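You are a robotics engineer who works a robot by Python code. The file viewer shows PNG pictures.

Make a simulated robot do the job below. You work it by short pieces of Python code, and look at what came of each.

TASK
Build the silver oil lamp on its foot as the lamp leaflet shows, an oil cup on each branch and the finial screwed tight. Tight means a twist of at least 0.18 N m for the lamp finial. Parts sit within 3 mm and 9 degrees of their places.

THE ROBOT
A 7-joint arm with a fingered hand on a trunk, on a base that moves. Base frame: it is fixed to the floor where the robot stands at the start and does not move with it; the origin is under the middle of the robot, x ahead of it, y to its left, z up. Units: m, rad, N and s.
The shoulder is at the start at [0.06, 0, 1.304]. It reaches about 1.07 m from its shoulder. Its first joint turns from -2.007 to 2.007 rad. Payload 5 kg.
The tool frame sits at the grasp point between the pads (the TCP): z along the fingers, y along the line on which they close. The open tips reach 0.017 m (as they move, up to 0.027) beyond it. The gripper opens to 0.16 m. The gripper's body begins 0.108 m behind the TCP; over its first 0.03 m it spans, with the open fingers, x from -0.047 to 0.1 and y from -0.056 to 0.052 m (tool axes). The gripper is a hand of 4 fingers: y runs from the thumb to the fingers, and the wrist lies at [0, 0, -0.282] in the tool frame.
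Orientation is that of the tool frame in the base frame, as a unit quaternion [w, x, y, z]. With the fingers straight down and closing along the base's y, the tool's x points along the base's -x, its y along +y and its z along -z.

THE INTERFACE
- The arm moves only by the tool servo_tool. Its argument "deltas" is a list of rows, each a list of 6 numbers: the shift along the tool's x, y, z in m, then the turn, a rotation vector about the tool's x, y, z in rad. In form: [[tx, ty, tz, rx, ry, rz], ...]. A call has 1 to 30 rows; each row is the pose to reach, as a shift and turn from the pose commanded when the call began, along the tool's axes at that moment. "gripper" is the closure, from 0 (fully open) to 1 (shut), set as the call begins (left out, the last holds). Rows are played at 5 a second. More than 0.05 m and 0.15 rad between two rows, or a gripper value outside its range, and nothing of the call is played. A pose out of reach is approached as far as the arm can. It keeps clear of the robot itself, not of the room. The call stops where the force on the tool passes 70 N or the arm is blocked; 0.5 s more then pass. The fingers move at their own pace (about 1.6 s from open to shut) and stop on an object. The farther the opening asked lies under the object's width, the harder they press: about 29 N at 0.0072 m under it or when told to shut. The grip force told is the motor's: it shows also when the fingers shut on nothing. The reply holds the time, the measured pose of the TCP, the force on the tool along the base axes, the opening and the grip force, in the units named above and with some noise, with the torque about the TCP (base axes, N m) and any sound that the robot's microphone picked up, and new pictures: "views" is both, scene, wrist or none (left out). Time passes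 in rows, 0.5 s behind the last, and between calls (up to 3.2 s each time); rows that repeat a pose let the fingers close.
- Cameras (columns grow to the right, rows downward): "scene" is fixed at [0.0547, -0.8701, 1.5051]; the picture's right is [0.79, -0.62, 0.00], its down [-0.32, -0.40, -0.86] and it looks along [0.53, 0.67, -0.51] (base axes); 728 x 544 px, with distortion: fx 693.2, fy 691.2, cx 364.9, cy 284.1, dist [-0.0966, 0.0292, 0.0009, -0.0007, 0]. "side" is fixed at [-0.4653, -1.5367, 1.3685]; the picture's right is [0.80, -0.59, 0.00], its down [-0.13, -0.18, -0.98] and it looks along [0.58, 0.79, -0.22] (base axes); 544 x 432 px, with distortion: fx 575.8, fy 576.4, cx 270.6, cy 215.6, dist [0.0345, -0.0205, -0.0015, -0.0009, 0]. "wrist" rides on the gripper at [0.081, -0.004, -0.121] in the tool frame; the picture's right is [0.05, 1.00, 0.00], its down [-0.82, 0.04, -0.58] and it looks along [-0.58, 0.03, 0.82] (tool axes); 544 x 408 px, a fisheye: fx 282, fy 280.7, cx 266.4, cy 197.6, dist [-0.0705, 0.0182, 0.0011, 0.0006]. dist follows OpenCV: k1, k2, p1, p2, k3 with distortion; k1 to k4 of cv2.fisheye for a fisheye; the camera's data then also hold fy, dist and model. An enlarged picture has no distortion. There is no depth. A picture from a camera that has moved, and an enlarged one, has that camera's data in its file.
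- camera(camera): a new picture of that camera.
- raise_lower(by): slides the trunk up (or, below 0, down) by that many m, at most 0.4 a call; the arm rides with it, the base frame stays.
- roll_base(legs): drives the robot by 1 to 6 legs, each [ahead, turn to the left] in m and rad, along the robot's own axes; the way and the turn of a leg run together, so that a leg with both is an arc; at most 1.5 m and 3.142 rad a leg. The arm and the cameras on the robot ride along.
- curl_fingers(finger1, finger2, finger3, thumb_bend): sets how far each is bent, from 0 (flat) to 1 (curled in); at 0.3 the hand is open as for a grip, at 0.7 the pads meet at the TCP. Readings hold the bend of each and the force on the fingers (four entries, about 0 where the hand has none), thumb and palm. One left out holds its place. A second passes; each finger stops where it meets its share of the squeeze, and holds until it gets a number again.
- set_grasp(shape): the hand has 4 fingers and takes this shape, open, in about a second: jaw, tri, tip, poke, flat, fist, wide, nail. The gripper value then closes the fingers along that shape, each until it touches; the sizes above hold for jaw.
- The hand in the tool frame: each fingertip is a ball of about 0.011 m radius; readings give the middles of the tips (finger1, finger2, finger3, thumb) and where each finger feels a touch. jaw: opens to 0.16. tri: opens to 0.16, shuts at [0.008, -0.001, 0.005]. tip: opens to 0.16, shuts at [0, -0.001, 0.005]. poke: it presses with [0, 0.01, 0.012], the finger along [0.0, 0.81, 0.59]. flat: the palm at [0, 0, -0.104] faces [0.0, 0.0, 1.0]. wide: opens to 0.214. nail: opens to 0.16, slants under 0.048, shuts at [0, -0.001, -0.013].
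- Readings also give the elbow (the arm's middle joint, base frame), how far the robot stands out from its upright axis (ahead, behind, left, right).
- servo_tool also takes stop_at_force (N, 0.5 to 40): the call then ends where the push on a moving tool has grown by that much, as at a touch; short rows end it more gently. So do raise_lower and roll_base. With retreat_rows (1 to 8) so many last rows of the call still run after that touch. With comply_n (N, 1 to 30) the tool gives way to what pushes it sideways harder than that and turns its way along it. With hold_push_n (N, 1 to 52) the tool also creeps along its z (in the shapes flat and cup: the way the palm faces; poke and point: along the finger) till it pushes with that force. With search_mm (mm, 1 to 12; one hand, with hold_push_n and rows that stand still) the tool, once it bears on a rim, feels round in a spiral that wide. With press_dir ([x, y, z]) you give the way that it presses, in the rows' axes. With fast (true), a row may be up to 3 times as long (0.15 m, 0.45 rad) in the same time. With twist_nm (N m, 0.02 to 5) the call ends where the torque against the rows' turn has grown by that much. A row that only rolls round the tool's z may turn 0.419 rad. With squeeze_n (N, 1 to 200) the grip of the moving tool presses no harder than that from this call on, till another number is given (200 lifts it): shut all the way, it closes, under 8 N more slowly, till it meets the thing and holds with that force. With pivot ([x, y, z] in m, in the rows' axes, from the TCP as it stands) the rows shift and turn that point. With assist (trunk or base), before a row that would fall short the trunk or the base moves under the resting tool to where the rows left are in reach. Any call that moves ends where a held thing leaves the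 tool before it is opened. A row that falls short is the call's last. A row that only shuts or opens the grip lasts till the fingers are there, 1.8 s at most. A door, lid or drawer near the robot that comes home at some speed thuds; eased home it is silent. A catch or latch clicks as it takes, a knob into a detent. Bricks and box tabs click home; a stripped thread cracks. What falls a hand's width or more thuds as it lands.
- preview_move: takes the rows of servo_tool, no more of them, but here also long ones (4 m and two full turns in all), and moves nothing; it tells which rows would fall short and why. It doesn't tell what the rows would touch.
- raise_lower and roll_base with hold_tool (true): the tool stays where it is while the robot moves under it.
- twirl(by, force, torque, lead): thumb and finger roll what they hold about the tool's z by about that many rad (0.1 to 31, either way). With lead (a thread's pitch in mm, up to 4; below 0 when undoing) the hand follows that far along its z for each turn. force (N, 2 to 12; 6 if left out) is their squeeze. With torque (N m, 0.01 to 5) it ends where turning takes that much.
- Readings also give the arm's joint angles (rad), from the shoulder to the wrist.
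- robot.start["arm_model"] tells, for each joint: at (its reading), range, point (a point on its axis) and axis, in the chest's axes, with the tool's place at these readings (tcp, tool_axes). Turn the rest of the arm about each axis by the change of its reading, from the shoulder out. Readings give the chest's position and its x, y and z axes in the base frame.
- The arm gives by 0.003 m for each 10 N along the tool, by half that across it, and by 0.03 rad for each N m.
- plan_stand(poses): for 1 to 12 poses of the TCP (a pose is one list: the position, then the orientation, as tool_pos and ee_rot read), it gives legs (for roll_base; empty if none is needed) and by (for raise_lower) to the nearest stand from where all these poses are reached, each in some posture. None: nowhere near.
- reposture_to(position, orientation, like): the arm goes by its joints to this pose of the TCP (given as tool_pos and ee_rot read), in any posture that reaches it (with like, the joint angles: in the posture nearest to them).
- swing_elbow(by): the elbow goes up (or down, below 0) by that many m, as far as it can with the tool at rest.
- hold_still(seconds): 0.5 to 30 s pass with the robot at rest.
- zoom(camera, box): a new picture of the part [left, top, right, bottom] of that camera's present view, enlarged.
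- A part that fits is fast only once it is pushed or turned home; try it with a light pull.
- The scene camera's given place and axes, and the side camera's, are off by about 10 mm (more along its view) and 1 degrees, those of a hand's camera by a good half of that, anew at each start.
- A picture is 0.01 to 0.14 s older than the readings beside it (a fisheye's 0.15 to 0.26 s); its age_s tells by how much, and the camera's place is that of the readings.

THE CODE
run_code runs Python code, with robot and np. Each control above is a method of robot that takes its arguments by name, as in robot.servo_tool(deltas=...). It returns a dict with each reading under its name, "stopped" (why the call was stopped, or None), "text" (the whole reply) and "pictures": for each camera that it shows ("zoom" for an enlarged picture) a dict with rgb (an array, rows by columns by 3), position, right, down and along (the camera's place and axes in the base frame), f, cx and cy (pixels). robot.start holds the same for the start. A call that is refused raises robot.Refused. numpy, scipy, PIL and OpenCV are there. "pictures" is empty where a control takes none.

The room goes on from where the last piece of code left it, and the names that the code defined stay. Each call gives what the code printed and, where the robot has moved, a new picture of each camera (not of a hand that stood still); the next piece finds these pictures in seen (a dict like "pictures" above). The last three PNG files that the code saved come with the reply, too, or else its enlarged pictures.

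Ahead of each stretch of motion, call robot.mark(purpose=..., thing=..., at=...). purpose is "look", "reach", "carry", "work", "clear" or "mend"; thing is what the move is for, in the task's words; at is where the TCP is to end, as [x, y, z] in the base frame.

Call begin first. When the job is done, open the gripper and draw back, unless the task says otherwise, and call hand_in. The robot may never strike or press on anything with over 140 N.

Request:
begin()

```text
The code runs in /workdir/runs/start0.
time: 0.0
tool_pos: [0.0519, -0.4702, 1.0376]
ee_rot: [0.0, 0.0, 1.0, 0.0]
contact_force: [0.2, 0.3, -0.4]
moment: [-0.01, 0.02, -0.02]
grip_width: 0.1603
gripper_force: 0.0
shape: jaw
bend: [0.3, 0.3, 0.3, 0.3]
finger forces: [0.0, 0.1, 0.0, 0.1, 0.1, 0.0]
fingertips: [[0.0303, 0.0899, 0.008], [0.0, 0.0903, 0.0072], [-0.0296, 0.0903, 0.0067], [0.0002, -0.092, 0.0041]]
joint angles: [1.347, 0.518, -0.281, 2.053, 0.063, 0.698, 2.737]
elbow: [0.0974, -0.2214, 1.6218]
trunk travel left (down, up): [-0.913, 0.077]
robot x, y, heading: [0.0007, -0.0008, -0.0]
stands out: [0.302, 0.302, 0.345, 0.58]
chest position: [-0.0008, 0.0011, 1.3049]
chest axes: [[1.0, 0.0, 0.0], [0.0, 1.0, 0.0001], [0.0, -0.0001, 1.0]]
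at 0 s; pictures: scene, wrist, side
```

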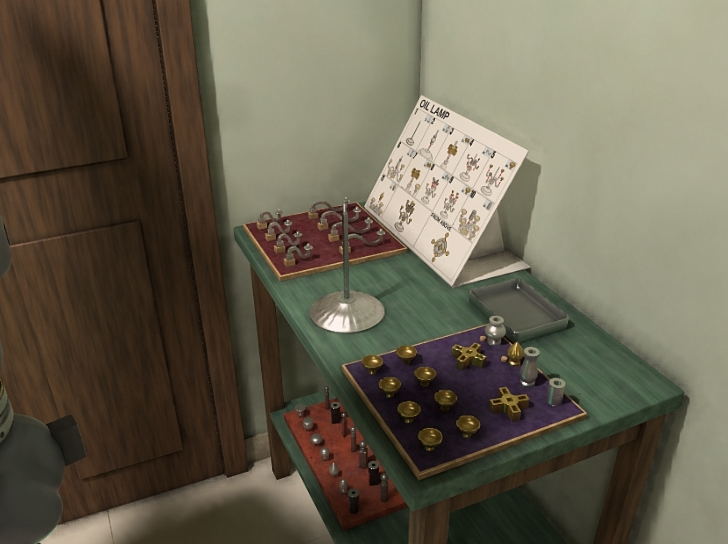

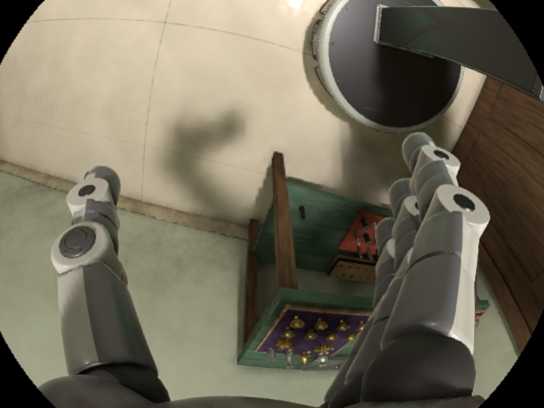

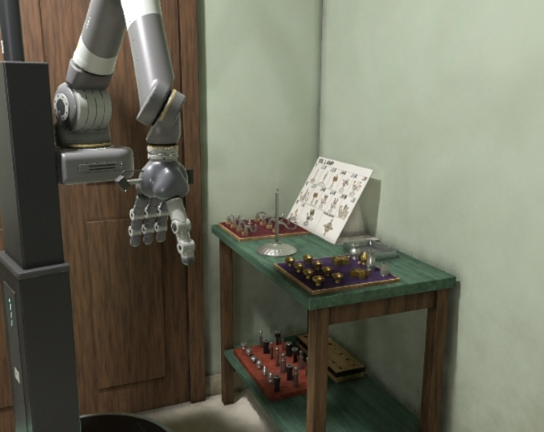

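```python
from PIL import Image
import cv2
print(robot.start.keys())
print(robot.start['arm_model'])
def zs(cam,box,name,scale=None):
    r=robot.zoom(camera=cam,box=box)
    p=r['pictures']['zoom']
    Image.fromarray(p['rgb']).save(name)
    print(name,p['rgb'].shape,{k:v for k,v in p.items() if k!='rgb'})
    return p
z1=zs('scene',[355,85,535,295],'a.png')
z2=zs('scene',[235,185,415,295],'b.png')
z3=zs('scene',[335,305,595,485],'c.png')
```

```text
dict_keys(['stopped', 'text', 'time', 'tool_pos', 'ee_rot', 'contact_force', 'moment', 'grip_width', 'gripper_force', 'shape', 'bend', 'finger forces', 'fingertips', 'joint angles', 'elbow', 'trunk travel left (down, up)', 'robot x, y, heading', 'stands out', 'chest position', 'chest axes', 'pictures', 'arm_model'])
{'at': [1.34774, 0.51766, -0.28013, 2.05216, 0.06353, 0.699, 2.7372], 'range': [[-1.95477, 1.95477], [-0.31416, 2.70526], [-2.56563, 2.56563], [0.03491, 2.56563], [-2.86234, 2.86234], [-2.86234, 2.86234], [-3.00197, 3.00197]], 'point': [[0.06, 0.0001, -0.0999], [0.06, 0.0001, 0.0001], [0.0727, -0.0559, 0.1009], [0.099, -0.2211, 0.3175], [0.0854, -0.3236, 0.2356], [0.0518, -0.4714, 0.0154], [0.0518, -0.4714, -0.0546]], 'axis': [[0.0, -0.0001, -1.0], [0.9752, 0.2212, 0.0], [0.1095, -0.4825, 0.869], [0.9904, -0.0218, -0.1368], [-0.126, -0.5527, -0.8238], [0.796, -0.3411, -0.5], [-0.0001, -0.0006, -1.0]], 'slides': [False, False, False, False, False, False, False], 'tcp': [0.0517, -0.4715, -0.2664], 'tool_axes': [[-1.0, 0.0001, 0.0001], [0.0001, 1.0, -0.0006], [-0.0001, -0.0006, -1.0]]}
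a.png (543, 728, 3) {'position': array([ 0.0547, -0.8701,  1.5051]), 'right': array([ 0.7855, -0.6189,  0.    ]), 'down': array([-0.3166, -0.4018, -0.8592]), 'along': array([ 0.5318,  0.6749, -0.5116]), 'f': 1760.8, 'cx': 157.3, 'cy': 514.9, 'age_s': 0.117}
b.png (543, 728, 3) {'position': array([ 0.0547, -0.8701,  1.5051]), 'right': array([ 0.7855, -0.6189,  0.    ]), 'down': array([-0.3166, -0.4018, -0.8592]), 'along': array([ 0.5318,  0.6749, -0.5116]), 'f': 2790.4, 'cx': 525.6, 'cy': 450.4, 'age_s': 0.117}
c.png (543, 728, 3) {'position': array([ 0.0547, -0.8701,  1.5051]), 'right': array([ 0.7855, -0.6189,  0.    ]), 'down': array([-0.3166, -0.4018, -0.8592]), 'along': array([ 0.5318,  0.6749, -0.5116]), 'f': 1907.5, 'cx': 82.8, 'cy': -39.7, 'age_s': 0.117}
at 0 s; pictures: a.png, b.png, c.png
```

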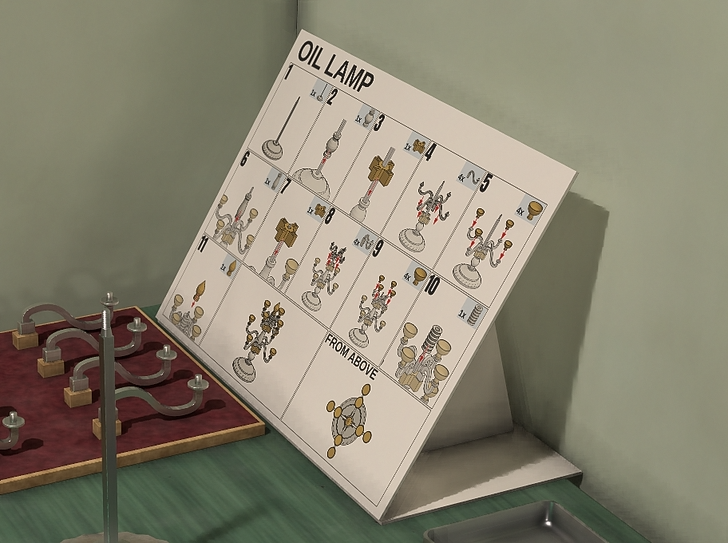

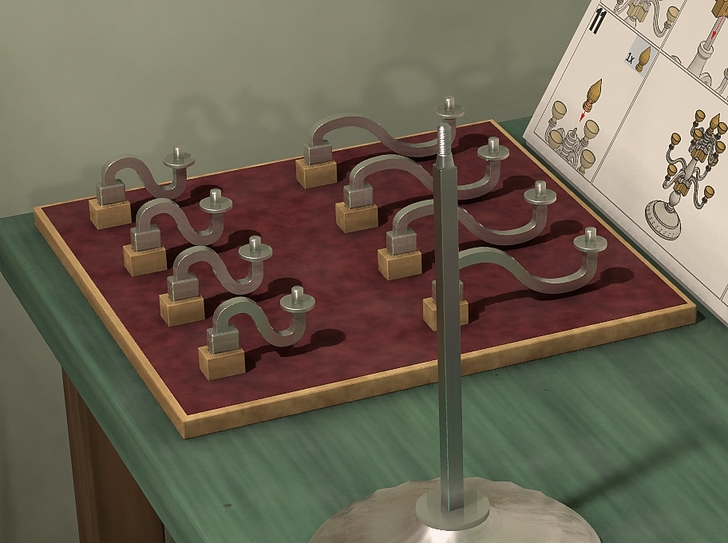

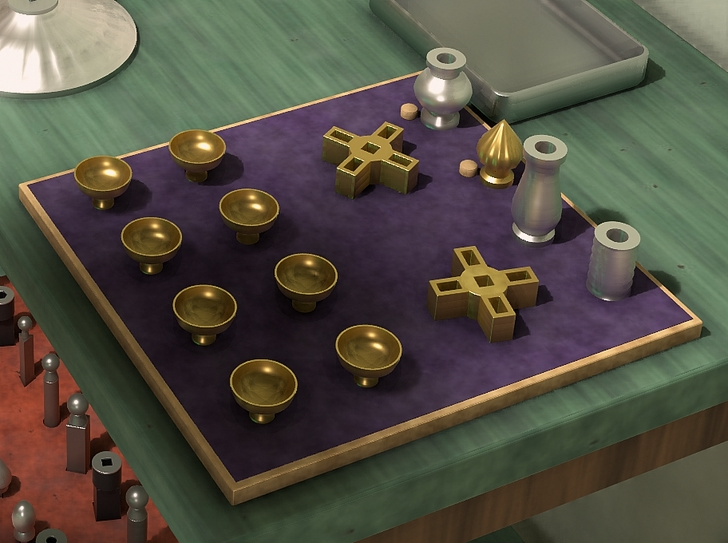

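```python
z1=zs('scene',[385,95,475,165],'a.png')
z2=zs('scene',[440,125,530,215],'b.png')
z3=zs('scene',[360,145,460,225],'c.png')
```

```text
a.png (543, 728, 3) {'position': array([ 0.0547, -0.8701,  1.5051]), 'right': array([ 0.7855, -0.6189,  0.    ]), 'down': array([-0.3166, -0.4018, -0.8592]), 'along': array([ 0.5318,  0.6749, -0.5116]), 'f': 5234.7, 'cx': -132.5, 'cy': 1447.6, 'age_s': 0.117}
b.png (543, 728, 3) {'position': array([ 0.0547, -0.8701,  1.5051]), 'right': array([ 0.7855, -0.6189,  0.    ]), 'down': array([-0.3166, -0.4018, -0.8592]), 'along': array([ 0.5318,  0.6749, -0.5116]), 'f': 4093.2, 'cx': -351.7, 'cy': 953.1, 'age_s': 0.117}
c.png (543, 728, 3) {'position': array([ 0.0547, -0.8701,  1.5051]), 'right': array([ 0.7855, -0.6189,  0.    ]), 'down': array([-0.3166, -0.4018, -0.8592]), 'along': array([ 0.5318,  0.6749, -0.5116]), 'f': 4641.6, 'cx': 60.0, 'cy': 940.1, 'age_s': 0.117}
at 0 s; pictures: a.png, b.png, c.png
```

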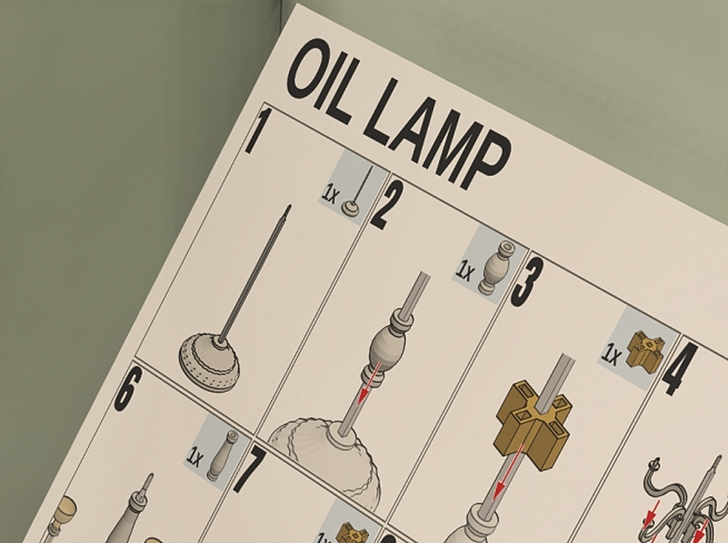

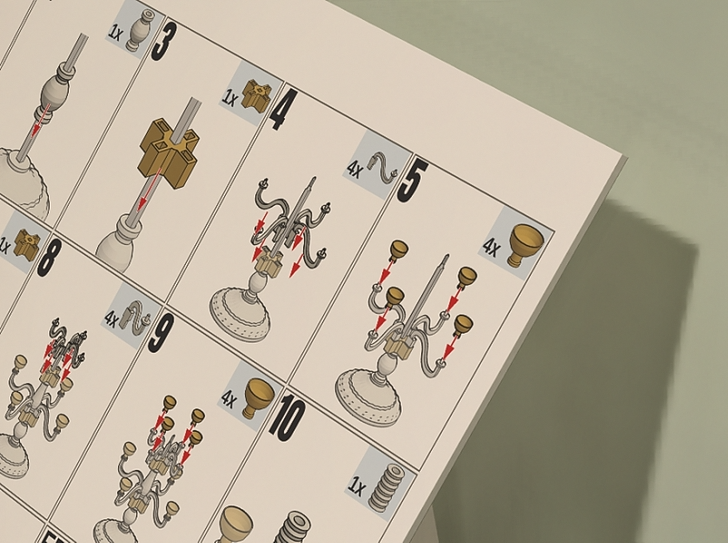

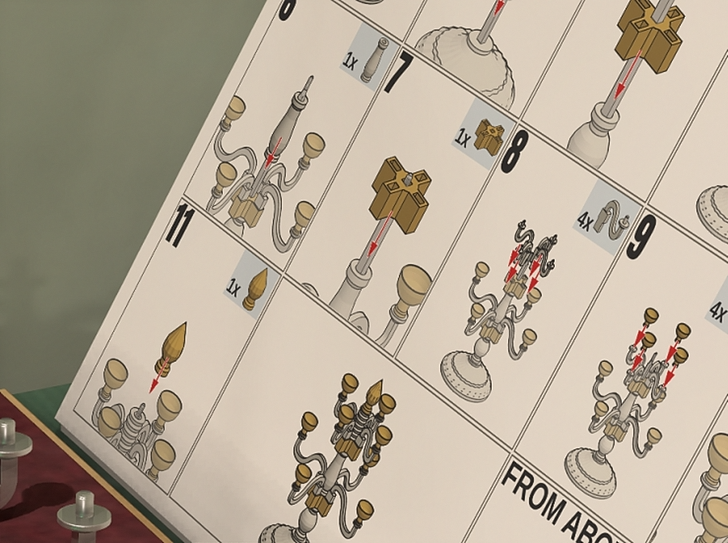

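```python
z1=zs('scene',[415,175,505,245],'a.png')
z2=zs('scene',[410,210,480,290],'b.png')
z3=zs('scene',[360,180,440,250],'c.png')
```

```text
a.png (543, 728, 3) {'position': array([ 0.0547, -0.8701,  1.5051]), 'right': array([ 0.7855, -0.6189,  0.    ]), 'down': array([-0.3166, -0.4018, -0.8592]), 'along': array([ 0.5318,  0.6749, -0.5116]), 'f': 5306.3, 'cx': -368.2, 'cy': 843.5, 'age_s': 0.117}
b.png (543, 728, 3) {'position': array([ 0.0547, -0.8701,  1.5051]), 'right': array([ 0.7855, -0.6189,  0.    ]), 'down': array([-0.3166, -0.4018, -0.8592]), 'along': array([ 0.5318,  0.6749, -0.5116]), 'f': 4672.1, 'cx': -177.7, 'cy': 502.8, 'age_s': 0.117}
c.png (543, 728, 3) {'position': array([ 0.0547, -0.8701,  1.5051]), 'right': array([ 0.7855, -0.6189,  0.    ]), 'down': array([-0.3166, -0.4018, -0.8592]), 'along': array([ 0.5318,  0.6749, -0.5116]), 'f': 5326.2, 'cx': 92.8, 'cy': 805.2, 'age_s': 0.117}
at 0 s; pictures: a.png, b.png, c.png
```

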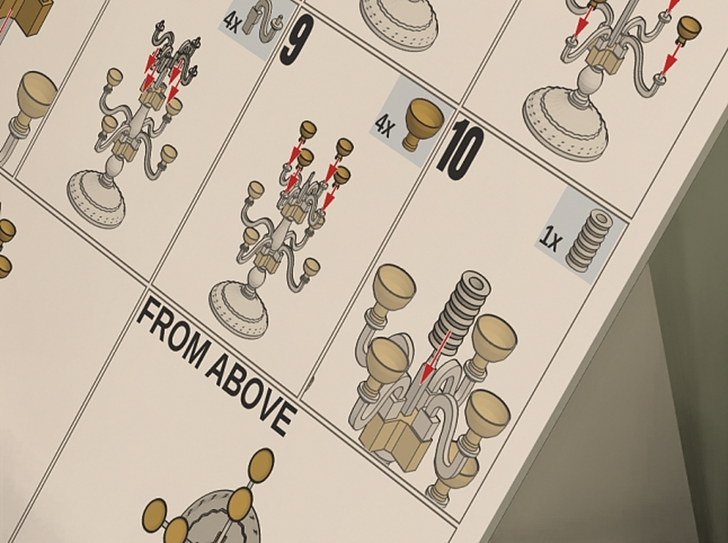

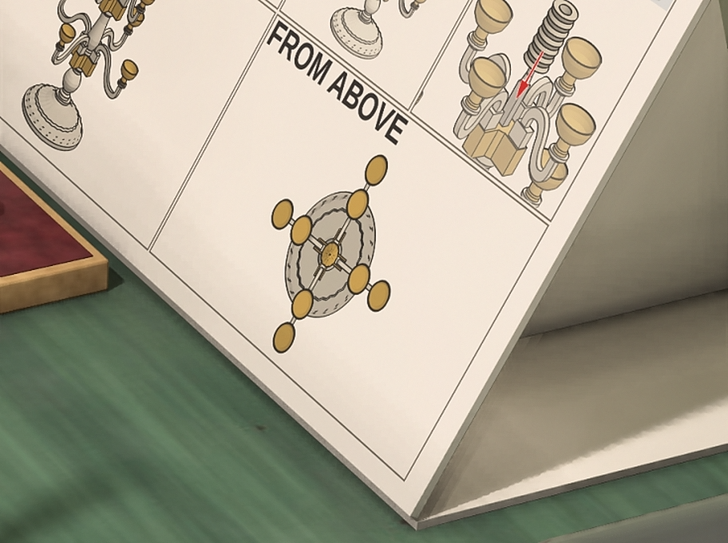

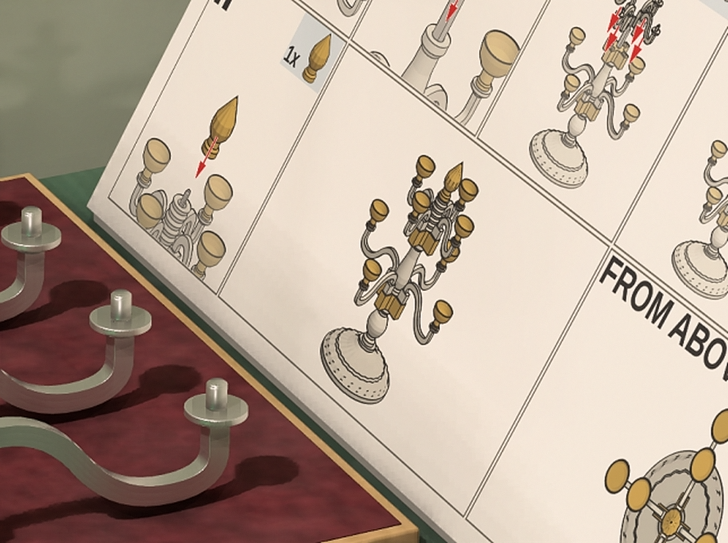

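```python
z1=zs('scene',[440,305,550,395],'a.png')
z2=zs('scene',[480,345,590,435],'b.png')
z3=zs('scene',[350,335,460,425],'c.png')
```

```text
a.png (543, 728, 3) {'position': array([ 0.0547, -0.8701,  1.5051]), 'right': array([ 0.7855, -0.6189,  0.    ]), 'down': array([-0.3166, -0.4018, -0.8592]), 'along': array([ 0.5318,  0.6749, -0.5116]), 'f': 4124.9, 'cx': -415.9, 'cy': -125.2, 'age_s': 0.117}
b.png (543, 728, 3) {'position': array([ 0.0547, -0.8701,  1.5051]), 'right': array([ 0.7855, -0.6189,  0.    ]), 'down': array([-0.3166, -0.4018, -0.8592]), 'along': array([ 0.5318,  0.6749, -0.5116]), 'f': 4081.4, 'cx': -648.9, 'cy': -360.9, 'age_s': 0.117}
c.png (543, 728, 3) {'position': array([ 0.0547, -0.8701,  1.5051]), 'right': array([ 0.7855, -0.6189,  0.    ]), 'down': array([-0.3166, -0.4018, -0.8592]), 'along': array([ 0.5318,  0.6749, -0.5116]), 'f': 4132.9, 'cx': 123.3, 'cy': -304.4, 'age_s': 0.117}
at 0 s; pictures: a.png, b.png, c.png
```

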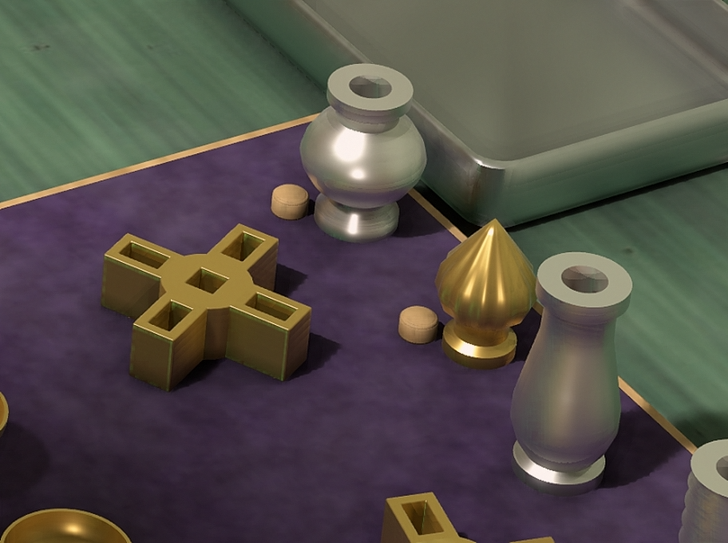

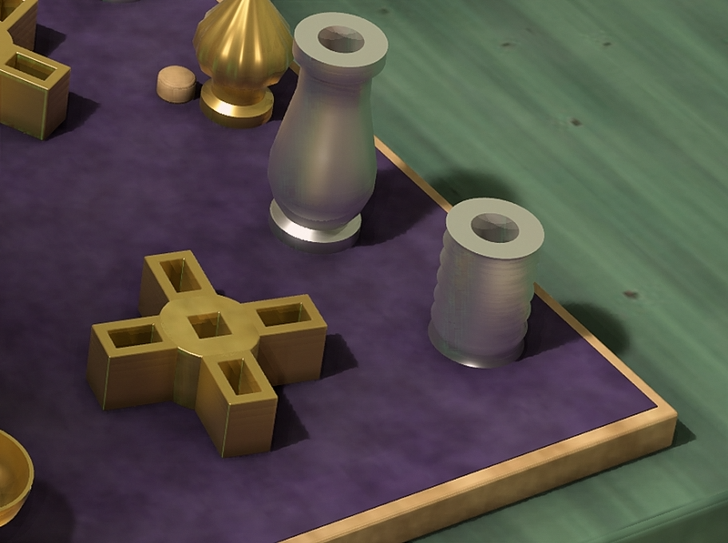

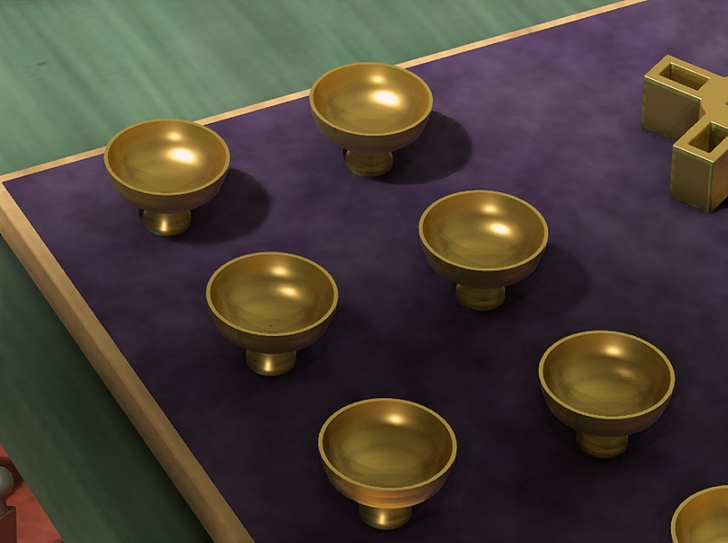

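```python
z1=zs('scene',[245,195,335,275],'a.png')
z2=zs('scene',[300,190,400,270],'b.png')
z3=zs('scene',[290,250,400,340],'c.png')
```

```text
a.png (543, 728, 3) {'position': array([ 0.0547, -0.8701,  1.5051]), 'right': array([ 0.7855, -0.6189,  0.    ]), 'down': array([-0.3166, -0.4018, -0.8592]), 'along': array([ 0.5318,  0.6749, -0.5116]), 'f': 4661.9, 'cx': 869.6, 'cy': 603.9, 'age_s': 0.117}
b.png (543, 728, 3) {'position': array([ 0.0547, -0.8701,  1.5051]), 'right': array([ 0.7855, -0.6189,  0.    ]), 'down': array([-0.3166, -0.4018, -0.8592]), 'along': array([ 0.5318,  0.6749, -0.5116]), 'f': 4672.1, 'cx': 464.5, 'cy': 637.9, 'age_s': 0.117}
c.png (543, 728, 3) {'position': array([ 0.0547, -0.8701,  1.5051]), 'right': array([ 0.7855, -0.6189,  0.    ]), 'down': array([-0.3166, -0.4018, -0.8592]), 'along': array([ 0.5318,  0.6749, -0.5116]), 'f': 4161.1, 'cx': 483.4, 'cy': 205.6, 'age_s': 0.117}
at 0 s; pictures: a.png, b.png, c.png
```

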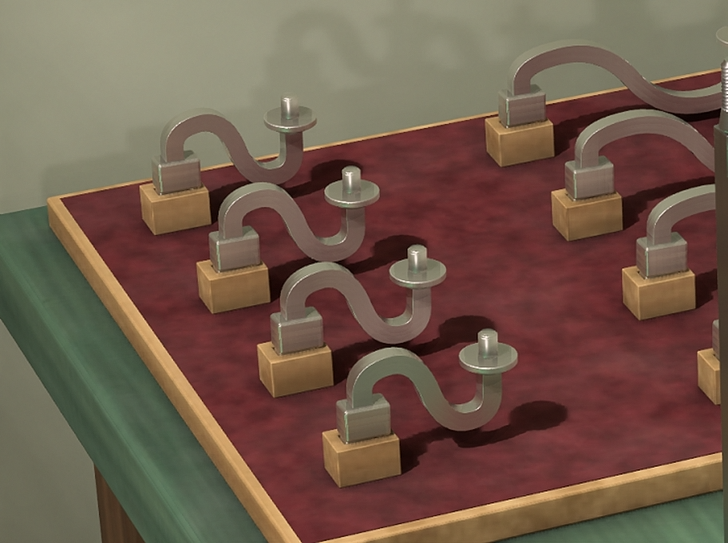

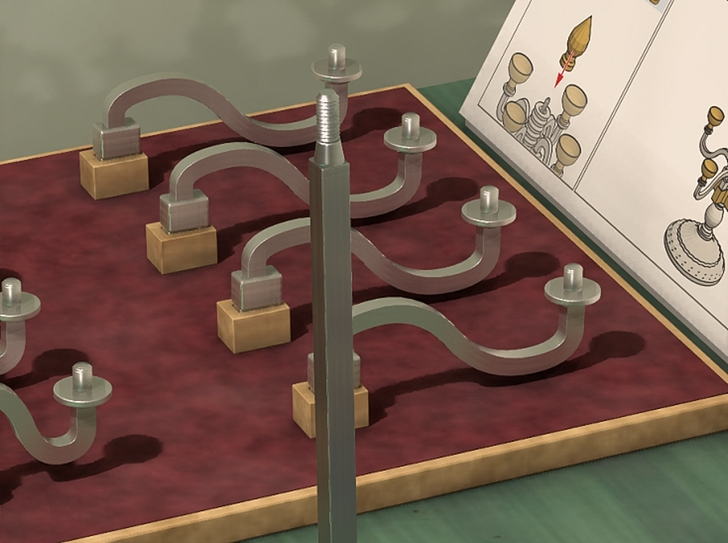

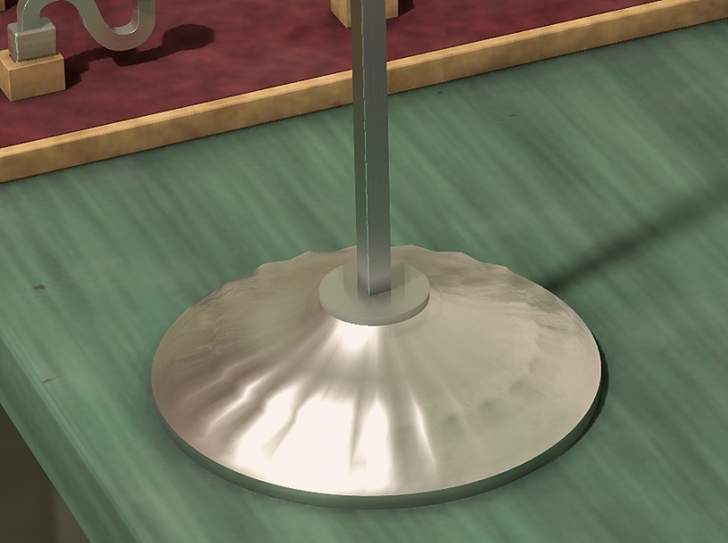

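```python
z1=zs('side',[215,180,320,265],'a.png')
z2=zs('side',[270,230,410,310],'b.png')
z3=zs('side',[200,140,470,340],'c.png')
```

```text
a.png (435, 544, 3) {'position': array([-0.4653, -1.5367,  1.3685]), 'right': array([ 0.8047, -0.5937,  0.    ]), 'down': array([-0.1307, -0.1771, -0.9755]), 'along': array([ 0.5791,  0.785 , -0.2201]), 'f': 2950.2, 'cx': 287.7, 'cy': 182.2, 'age_s': 0.121}
b.png (435, 544, 3) {'position': array([-0.4653, -1.5367,  1.3685]), 'right': array([ 0.8047, -0.5937,  0.    ]), 'down': array([-0.1307, -0.1771, -0.9755]), 'along': array([ 0.5791,  0.785 , -0.2201]), 'f': 2240.2, 'cx': 2.1, 'cy': 6.0, 'age_s': 0.121}
c.png (435, 544, 3) {'position': array([-0.4653, -1.5367,  1.3685]), 'right': array([ 0.8047, -0.5937,  0.    ]), 'down': array([-0.1307, -0.1771, -0.9755]), 'along': array([ 0.5791,  0.785 , -0.2201]), 'f': 1162.7, 'cx': 142.3, 'cy': 168.2, 'age_s': 0.121}
at 0 s; pictures: a.png, b.png, c.png
```

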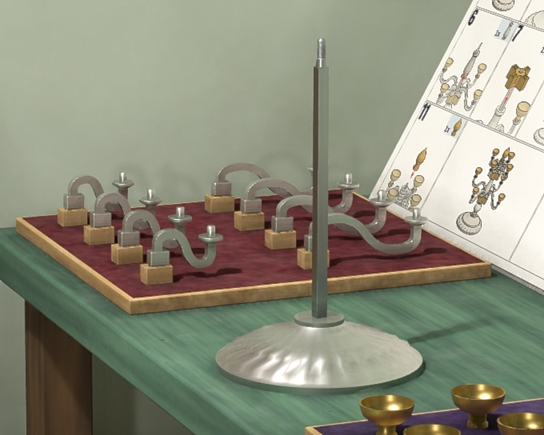

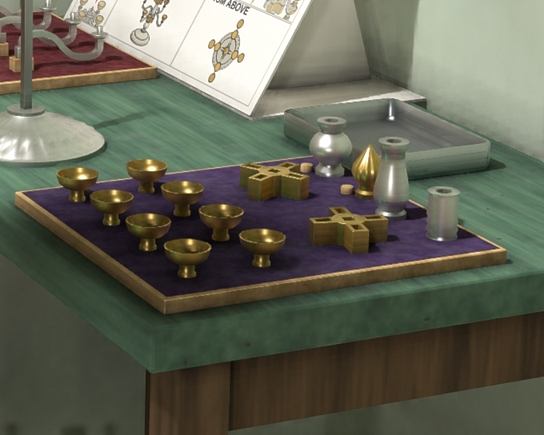

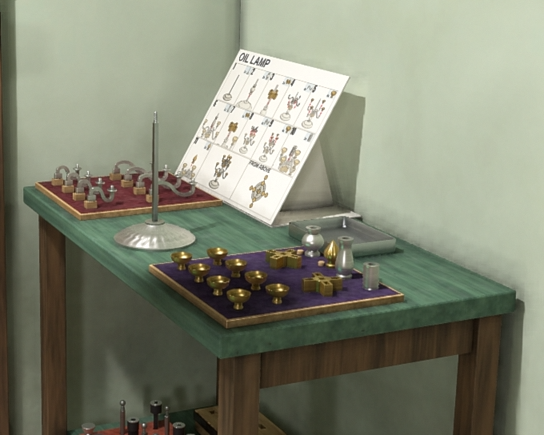

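```python
import pickle, os
from scipy.spatial.transform import Rotation as Rot
from scipy.optimize import least_squares
Z={}
def zoomavg(cam,box,n=4):
    ims=[]
    for i in range(n):
        p=robot.zoom(camera=cam,box=box)['pictures']['zoom']; ims.append(p['rgb'].astype(float))
    p=dict(p); p['rgb']=np.mean(ims,0).round().astype(np.uint8); p['cam']=cam
    return p
def grid(p,name,crop=None,s=2,step=20):
    im=p['rgb'] if isinstance(p,dict) else p
    if crop is None: crop=[0,0,im.shape[1],im.shape[0]]
    l,t,r,b=crop
    sub=cv2.resize(im[t:b,l:r],None,fx=s,fy=s,interpolation=cv2.INTER_CUBIC)
    sub=np.ascontiguousarray(sub)
    for x in range((l//step+1)*step,r,step):
        X=int((x-l+0.5)*s-0.5); cv2.line(sub,(X,0),(X,8),(255,255,0),1)
        if x%(step*2)==0: cv2.putText(sub,str(x),(X-12,20),0,0.4,(255,255,0),1)
    for y in range((t//step+1)*step,b,step):
        Y=int((y-t+0.5)*s-0.5); cv2.line(sub,(0,Y),(8,Y),(255,255,0),1)
        if y%(step*2)==0: cv2.putText(sub,str(y),(10,Y+4),0,0.4,(255,255,0),1)
    Image.fromarray(sub).save(name)
for k,v in robot.start['pictures'].items(): print(k,{a:b for a,b in v.items() if a!='rgb'})
Z['sA']=zoomavg('scene',[230,185,410,340])
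Z['dA']=zoomavg('side',[205,180,325,275])
Z['sB']=zoomavg('scene',[335,305,595,485])
Z['dB']=zoomavg('side',[270,230,410,310])
grid(Z['sA'],'a.png',s=1.5);grid(Z['dA'],'b.png',s=2)
print(robot.hold_still.__doc__)
```

```text
scene {'position': array([ 0.0547, -0.8701,  1.5051]), 'right': array([ 0.7855, -0.6189,  0.    ]), 'down': array([-0.3166, -0.4018, -0.8592]), 'along': array([ 0.5318,  0.6749, -0.5116]), 'f': 693.2, 'cx': 364.9, 'cy': 284.1, 'fy': 691.2, 'dist': array([-0.0966,  0.0292,  0.0009, -0.0007,  0.    ]), 'model': 'radial', 'age_s': 0.117}
wrist {'position': array([-0.0286, -0.4758,  1.1585]), 'right': array([-5.300e-02,  9.986e-01,  1.000e-04]), 'down': array([0.8163, 0.0433, 0.576 ]), 'along': array([ 0.5752,  0.0306, -0.8174]), 'f': 282.0, 'cx': 266.4, 'cy': 197.6, 'fy': 280.7, 'dist': array([-0.0705,  0.0182,  0.0011,  0.0006]), 'model': 'fisheye', 'age_s': 0.175}
side {'position': array([-0.4653, -1.5367,  1.3685]), 'right': array([ 0.8047, -0.5937,  0.    ]), 'down': array([-0.1307, -0.1771, -0.9755]), 'along': array([ 0.5791,  0.785 , -0.2201]), 'f': 575.8, 'cx': 270.6, 'cy': 215.6, 'fy': 576.4, 'dist': array([ 0.0345, -0.0205, -0.0015, -0.0009,  0.    ]), 'model': 'radial', 'age_s': 0.121}
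None
at 0 s; pictures: a.png, b.png
```

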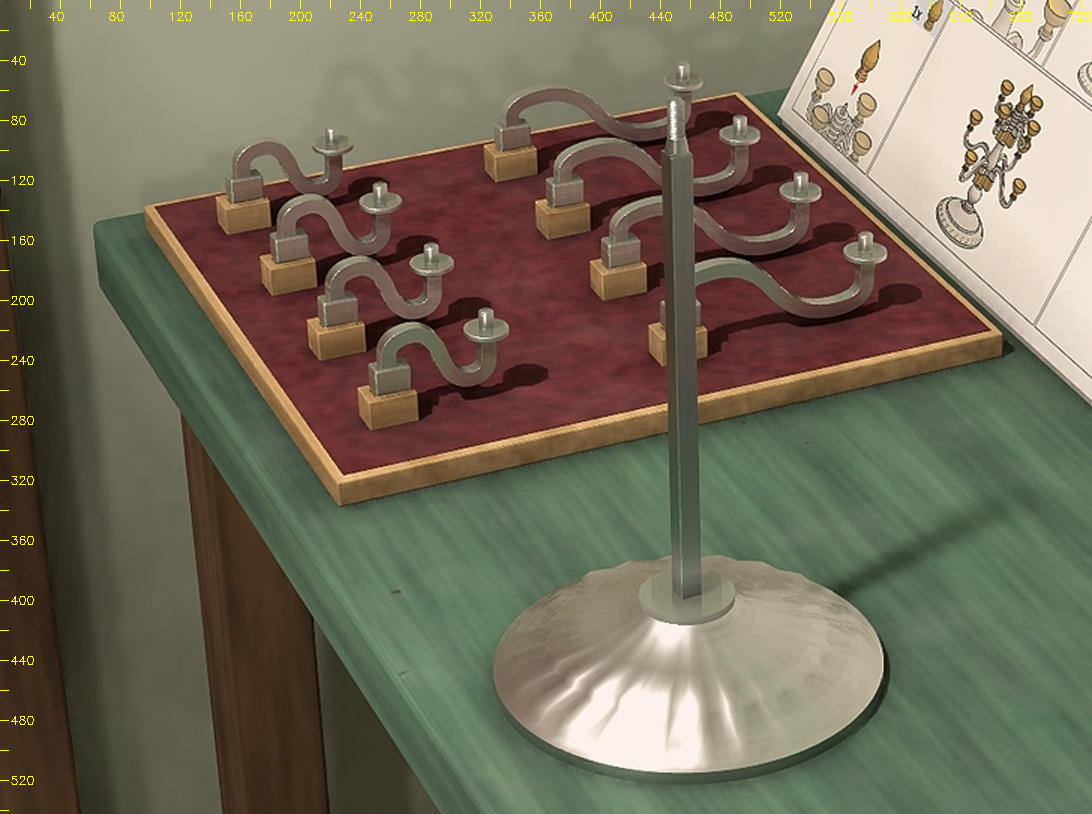

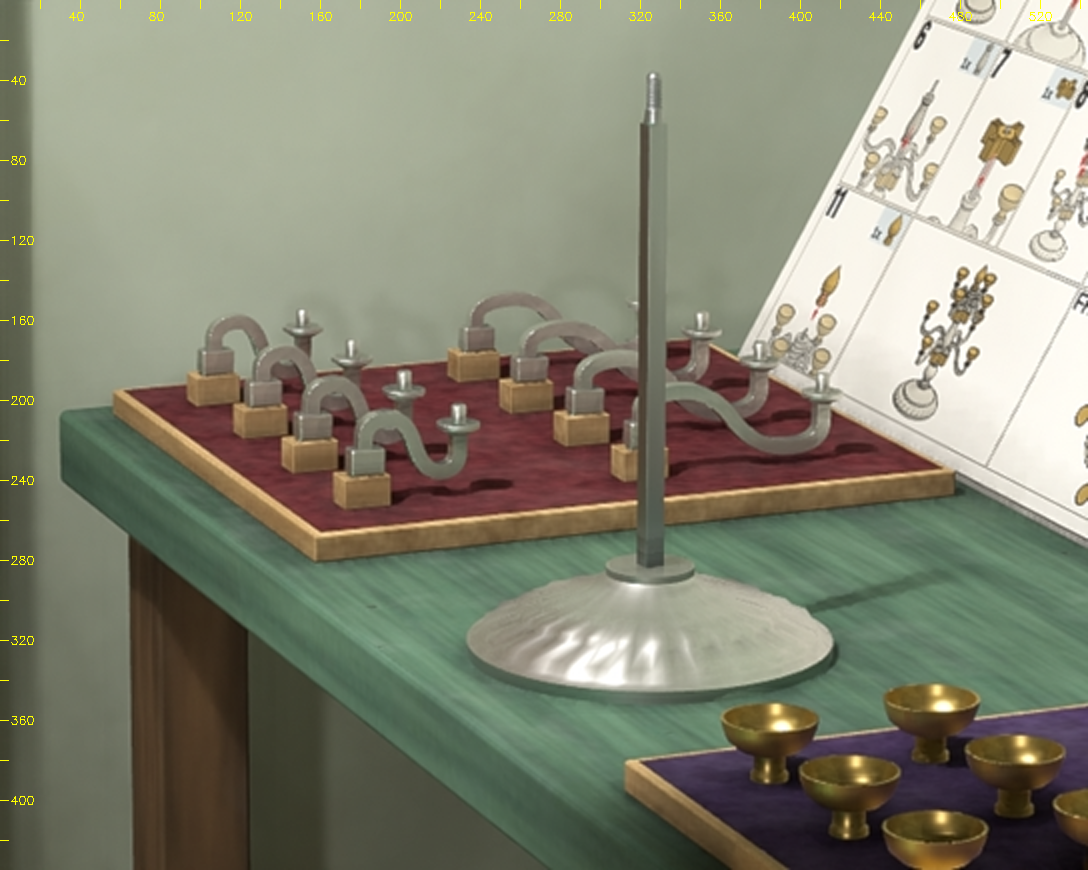

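```python
grid(Z['sB'],'a.png',s=1.5);grid(Z['dB'],'b.png',s=2)
Z['dH']=zoomavg('side',[110,170,220,280])
grid(Z['dH'],'c.png',s=2)
```

```text
at 0 s; pictures: a.png, b.png, c.png
```

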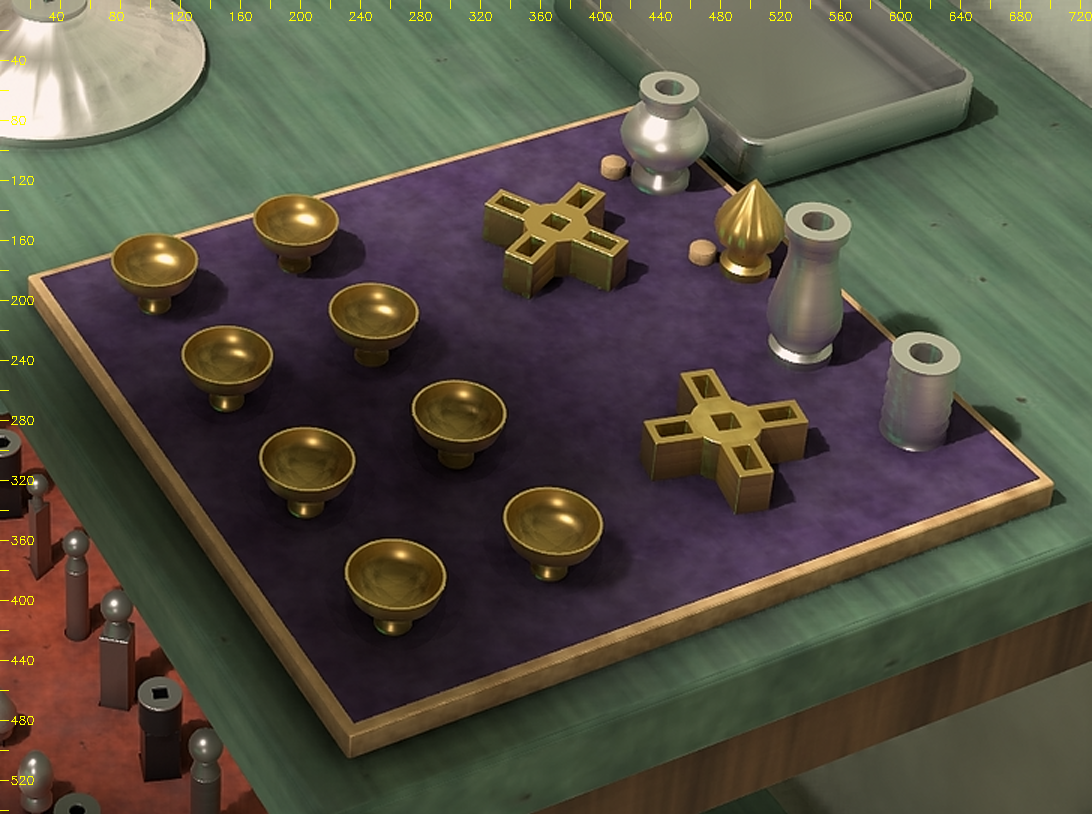

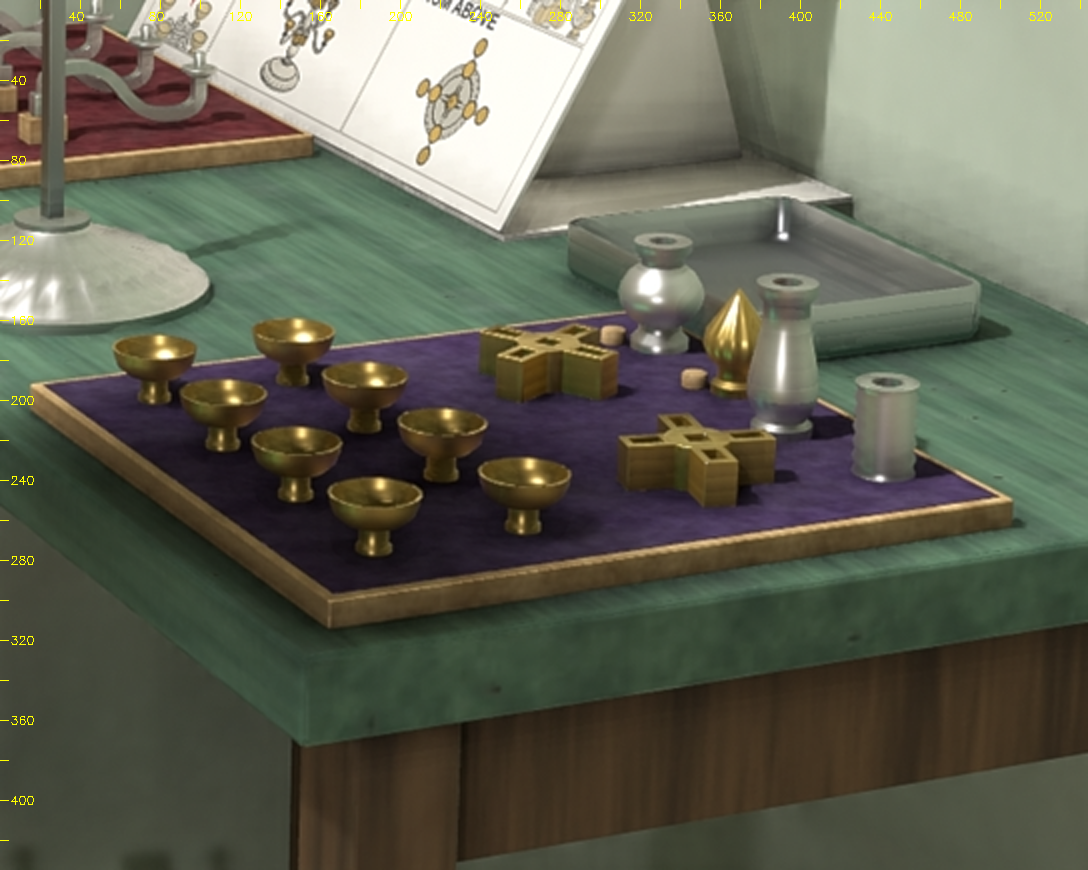

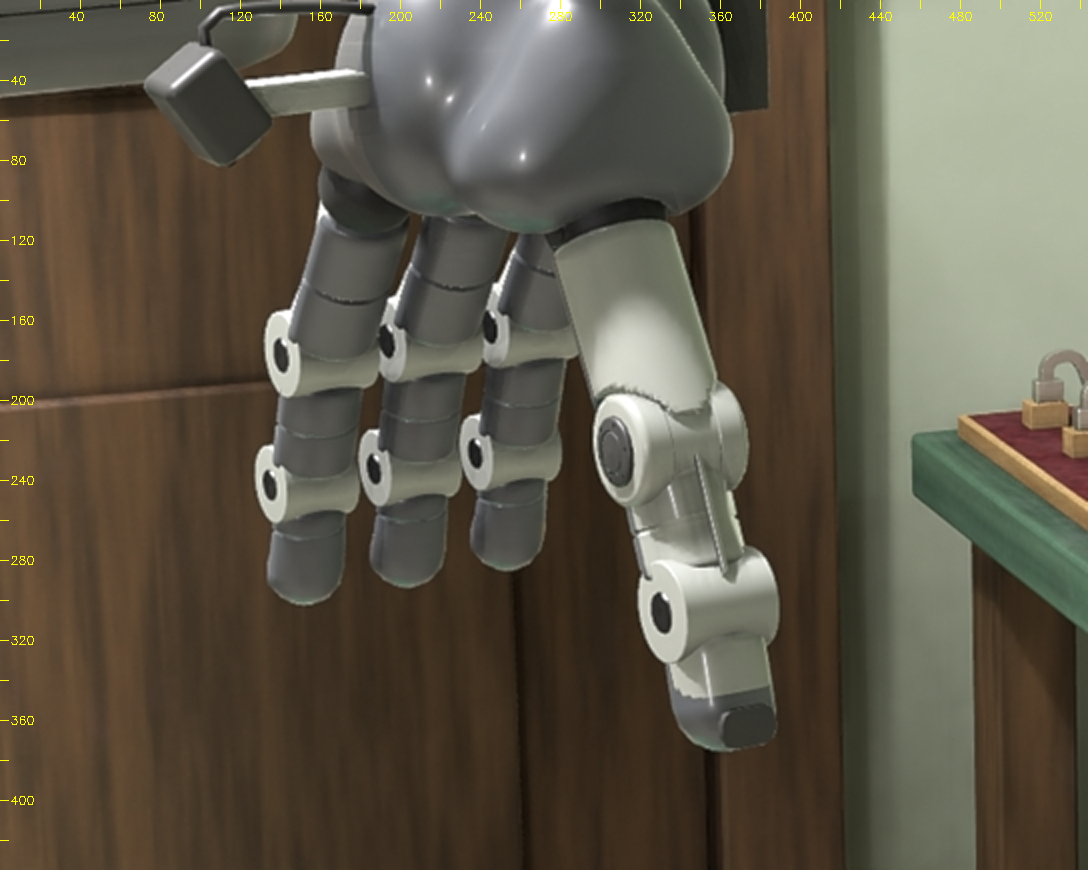

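```python
def camR(p): 
    R=np.array([p['right'],p['down'],p['along']]).T
    u,s,vt=np.linalg.svd(R); return u@vt
C0={c:(np.array(robot.start['pictures'][c]['position']),camR(robot.start['pictures'][c])) for c in ('scene','side')}
CAL={c:C0[c] for c in C0}
def nrm(p,u,v,s=1,o=(0,0)):
    u=(u+0.5)/s-0.5+o[0]; v=(v+0.5)/s-0.5+o[1]
    return np.array([(u-p['cx'])/p['f'],(v-p['cy'])/p['f']])
OBS=[] # (name, cam, normalized, sigma)
def ob(name,key,u,v,s=1,sig=1.0,o=(0,0)):
    p=Z[key]; OBS.append((name,p['cam'],nrm(p,u,v,s,o),sig/p['f']))
A={'rodtop':((676,98),(654,73)),'rodbase':((687,594),(650,565)),'s4':((331,130),(302,311)),'s3':((380,184),(351,341)),'s2':((431,245),(404,372)),'s1':((486,312),(458,406)),
'l3':((740,118),(702,314)),'l2':((800,175),(760,343)),'l1':((865,235),(821,374)),'rNL':((339,484),(316,539)),'rNR':((1001,336),(954,471)),'rFL':((145,207),(114,392)),'rNLb':((341,505),(316,561))}
for k,(a,b) in A.items(): ob(k,'sA',*a,1.5); ob(k,'dA',*b,2)
ob('l4','sA',683,64,1.5); ob('rFR','sA',738,93,1.5)
B={'pL':((28,278),(31,385)),'pN':((350,735),(328,601)),'pR':((1053,481),(1012,499)),'pNb':((351,757),(329,628)),
'c1':((155,262),(155,347)),'c2':((296,221),(293,331)),'c3':((227,355),(224,393)),'c4':((374,312),(365,375)),'c5':((307,459),(297,440)),'c6':((459,410),(443,421)),'c7':((395,573),(375,491)),'c8':((553,520),(524,472)),
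'bulb':((669,87),(663,241)),'fin':((756,179),(740,288)),'vase':((818,220),(788,282)),'rib':((926,352),(887,382)),'hubA':((556,221),(550,341)),'hubB':((725,421),(697,437))}
for k,(a,b) in B.items(): ob(k,'sB',*a,1.5); ob(k,'dB',*b,2)
def q2R(q): return Rot.from_quat([q[1],q[2],q[3],q[0]]).as_matrix()
KN=[] # known point obs: (xyz, cam, normalized, sigma)
s0=robot.start; R0=q2R(s0['ee_rot']); tips=np.array(s0['fingertips'])
for t,uv in zip(tips[:3],[(305,567),(408,550),(508,535)]):
    KN.append((np.array(s0['tool_pos'])+R0@t,'side',nrm(Z['dH'],*uv,2),4/Z['dH']['f']))
def ray(cam,n,cal=None):
    P,R=(cal or CAL)[cam]; d=R@np.array([n[0],n[1],1.]); return P,d/np.linalg.norm(d)
def tri(rays):
    A=np.zeros((3,3));b=np.zeros(3)
    for P,d in rays:
        M=np.eye(3)-np.outer(d,d);A+=M;b+=M@P
    return np.linalg.solve(A,b)
def onz(cam,n,z):
    P,d=ray(cam,n); return P+d*(z-P[2])/d[2]
def pj(cal,cam,X):
    P,R=cal[cam]; x=(np.asarray(X)-P)@R; return x[...,:2]/x[...,2:]
LEVEL=[['s1','s2','s3','s4'],['l1','l2','l3','l4'],['rNL','rNR','rFL','rFR','pL','pN','pR'],['c%d'%i for i in range(1,9)],['hubA','hubB'],['rNLb','pNb']]
VERT=[('rodtop','rodbase'),('rNL','rNLb'),('pN','pNb')]
def bundle(extra=None):
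    names=sorted({o[0] for o in OBS}); X0=[]
    for n in names:
        rs=[ray(o[1],o[2]) for o in OBS if o[0]==n]
        X0.append(tri(rs) if len({o[1] for o in OBS if o[0]==n})>1 else onz([o[1] for o in OBS if o[0]==n][0],[o[2] for o in OBS if o[0]==n][0],0.85))
    def unpack(x):
        cal={c:(C0[c][0]+C0[c][1]@x[6*i:6*i+3],C0[c][1]@Rot.from_rotvec(x[6*i+3:6*i+6]).as_matrix()) for i,c in enumerate(('scene','side'))}
        return cal,dict(zip(names,x[12:].reshape(-1,3)))
    def f(x):
        cal,X=unpack(x); r=[x[:12]/np.array([.007,.007,.015,.01,.01,.01]*2)]
        for n,c,uv,s in OBS: r.append((pj(cal,c,X[n])-uv)/s)
        for P,c,uv,s in KN: r.append((pj(cal,c,P)-uv)/s)
        for g in LEVEL:
            z=np.array([X[n][2] for n in g]); r.append((z-z.mean())/0.0002)
        for a,b in VERT: r.append((X[a]-X[b])[:2]/0.0002)
        if extra: r.append(extra(cal,X))
        return np.concatenate(r)
    s=least_squares(f,np.r_[np.zeros(12),np.ravel(X0)],x_scale=0.01)
    cov=np.linalg.inv(s.jac.T@s.jac); sd=np.sqrt(np.diag(cov))
    cal,X=unpack(s.x); print('cost',s.cost,len(s.fun),'cam',s.x[:12].round(4),'sd',sd[:12].round(4)); print('sd pt',sd[12:18].round(4))
    return cal,X
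np.set_printoptions(precision=4,suppress=True,linewidth=150)
CAL,X=bundle()
for k,v in X.items(): print(k,v)
```

```text
cost 4.262316367374655 179 cam [ 0.0029 -0.0014 -0.0054  0.0046 -0.0028  0.004  -0.001   0.0006  0.0067 -0.0022  0.0011 -0.0043] sd [0.0034 0.0064 0.01   0.0055 0.0041 0.0037 0.0054 0.0034 0.0121 0.0027 0.0044 0.0026]
sd pt [0.02   0.018  0.0075 0.0161 0.0185 0.0075]
bulb [ 0.8407 -0.2354  0.8551]
c1 [ 0.6187 -0.1724  0.8323]
c2 [ 0.6796 -0.1865  0.8322]
c3 [ 0.6038 -0.2343  0.8322]
c4 [ 0.6642 -0.2492  0.8322]
c5 [ 0.5885 -0.2968  0.8323]
c6 [ 0.6495 -0.3112  0.8322]
c7 [ 0.5733 -0.3591  0.8323]
c8 [ 0.6338 -0.3739  0.8322]
fin [ 0.8203 -0.3002  0.8535]
hubA [ 0.7659 -0.2468  0.8274]
hubB [ 0.7253 -0.372   0.8274]
l1 [0.921  0.1748 0.8459]
l2 [0.9366 0.2378 0.8459]
l3 [0.9528 0.3011 0.8459]
l4 [0.9694 0.3657 0.8459]
pL [ 0.5921 -0.1242  0.8085]
pN [ 0.5279 -0.3879  0.8085]
pNb [ 0.528  -0.388   0.7987]
pR [ 0.8115 -0.4549  0.8085]
rFL [0.7361 0.4581 0.8085]
rFR [1.0206 0.3912 0.8085]
rNL [0.6706 0.1916 0.8085]
rNLb [0.6706 0.1916 0.7987]
rNR [0.9534 0.1239 0.8085]
rib [ 0.7945 -0.4048  0.8453]
rodbase [0.7047 0.0108 0.8321]
rodtop [0.7047 0.0108 1.0241]
s1 [0.756  0.2125 0.8477]
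s2 [0.7724 0.277  0.8477]
s3 [0.7879 0.3404 0.8477]
s4 [0.8017 0.4015 0.8477]
vase [ 0.7972 -0.3481  0.8714]
at 0 s; pictures: none, as the robot has not moved
```

```python
r=robot.camera(camera='wrist'); print(r.keys()); print(r['text'])
P=[];D=[]
for i in range(12):
    r=robot.camera(camera='wrist'); p=r['pictures']['wrist']; P.append(p['position']); D.append(Rot.from_matrix(camR(p)).as_rotvec())
print(np.mean(P,0),np.std(P,0),np.std(D,0))
sc=robot.start['pictures']['scene']
def nfull(p,u,v):
    K=np.array([[p['f'],0,p['cx']],[0,p['fy'],p['cy']],[0,0,1]])
    pt=np.array([[[u,v]]],float)
    if p['model']=='fisheye': return cv2.fisheye.undistortPoints(pt,K,np.array(p['dist'],float))[0,0]
    return cv2.undistortPoints(pt,K,np.array(p['dist'],float))[0,0]
th=np.arctan2(*(X['pR']-X['pN'])[[1,0]]); print(np.degrees(th))
U=np.array([np.cos(th),np.sin(th),0]);V=np.array([-np.sin(th),np.cos(th),0])
uv=lambda P:np.array([P@U,P@V,P[2]])
for n,(a,b) in dict(tNL=(410,497),tNR=(685,393),tFL=(234,227),card1=(451,287),card2=(363,208),card3=(531,268)).items(): print(n,uv(onz('scene',nfull(sc,a,b),0.7987)))
for n,(a,b) in dict(floorwall=(250,463),leg=(283,478),door=(150,497)).items(): print(n,uv(onz('scene',nfull(sc,a,b),0.0)))
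for k,v in X.items(): print(k,uv(v))
sd=robot.start['pictures']['side']
for n,a,b in [('cardTL',(420,95),(319,156)),('cardTR',(528,150),(373,169))]:
    print(n,uv(tri([ray('scene',nfull(sc,*a)),ray('side',nfull(sd,*b))])))
```

```text
dict_keys(['stopped', 'text', 'taken', 'pictures'])
taken
[-0.0286 -0.4758  1.1585] [0. 0. 0.] [0. 0. 0.]
-13.293282437923999
tNL [ 0.5773 -0.2783  0.7987]
tNR [ 1.0805 -0.2811  0.7987]
tFL [0.5921 0.6305 0.7987]
card1 [0.9104 0.1714 0.7987]
card2 [0.9125 0.597  0.7987]
card3 [1.1042 0.1665 0.7987]
floorwall [0.5689 0.6733 0.    ]
leg [0.6389 0.5741 0.    ]
door [ 0.2675  0.6618 -0.    ]
bulb [ 0.8723 -0.0358  0.8551]
c1 [ 0.6418 -0.0255  0.8323]
c2 [ 0.7042 -0.0252  0.8322]
c3 [ 0.6415 -0.0892  0.8322]
c4 [ 0.7037 -0.0898  0.8322]
c5 [ 0.641  -0.1536  0.8323]
c6 [ 0.7036 -0.1535  0.8322]
c7 [ 0.6405 -0.2177  0.8323]
c8 [ 0.7028 -0.2181  0.8322]
fin [ 0.8674 -0.1036  0.8535]
hubA [ 0.8022 -0.0641  0.8274]
hubB [ 0.7914 -0.1952  0.8274]
l1 [0.8561 0.3819 0.8459]
l2 [0.8568 0.4468 0.8459]
l3 [0.858  0.5121 0.8459]
l4 [0.8593 0.5788 0.8459]
pL [0.6048 0.0153 0.8085]
pN [ 0.603  -0.2561  0.8085]
pNb [ 0.603  -0.2562  0.7987]
pR [ 0.8944 -0.2561  0.8085]
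rFL [0.6111 0.6151 0.8085]
rFR [0.9032 0.6154 0.8085]
rNL [0.6086 0.3407 0.8085]
rNLb [0.6086 0.3407 0.7987]
rNR [0.8994 0.3398 0.8085]
rib [ 0.8663 -0.2113  0.8453]
rodbase [0.6833 0.1726 0.8321]
rodtop [0.6833 0.1726 1.0241]
s1 [0.6868 0.3806 0.8477]
s2 [0.688  0.4472 0.8477]
s3 [0.6885 0.5125 0.8477]
s4 [0.6879 0.575  0.8477]
vase [ 0.8559 -0.1555  0.8714]
cardTL [1.065  0.5958 1.066 ]
cardTR [1.0569 0.1617 1.0686]
at 0 s; pictures: none, as the robot has not moved
```

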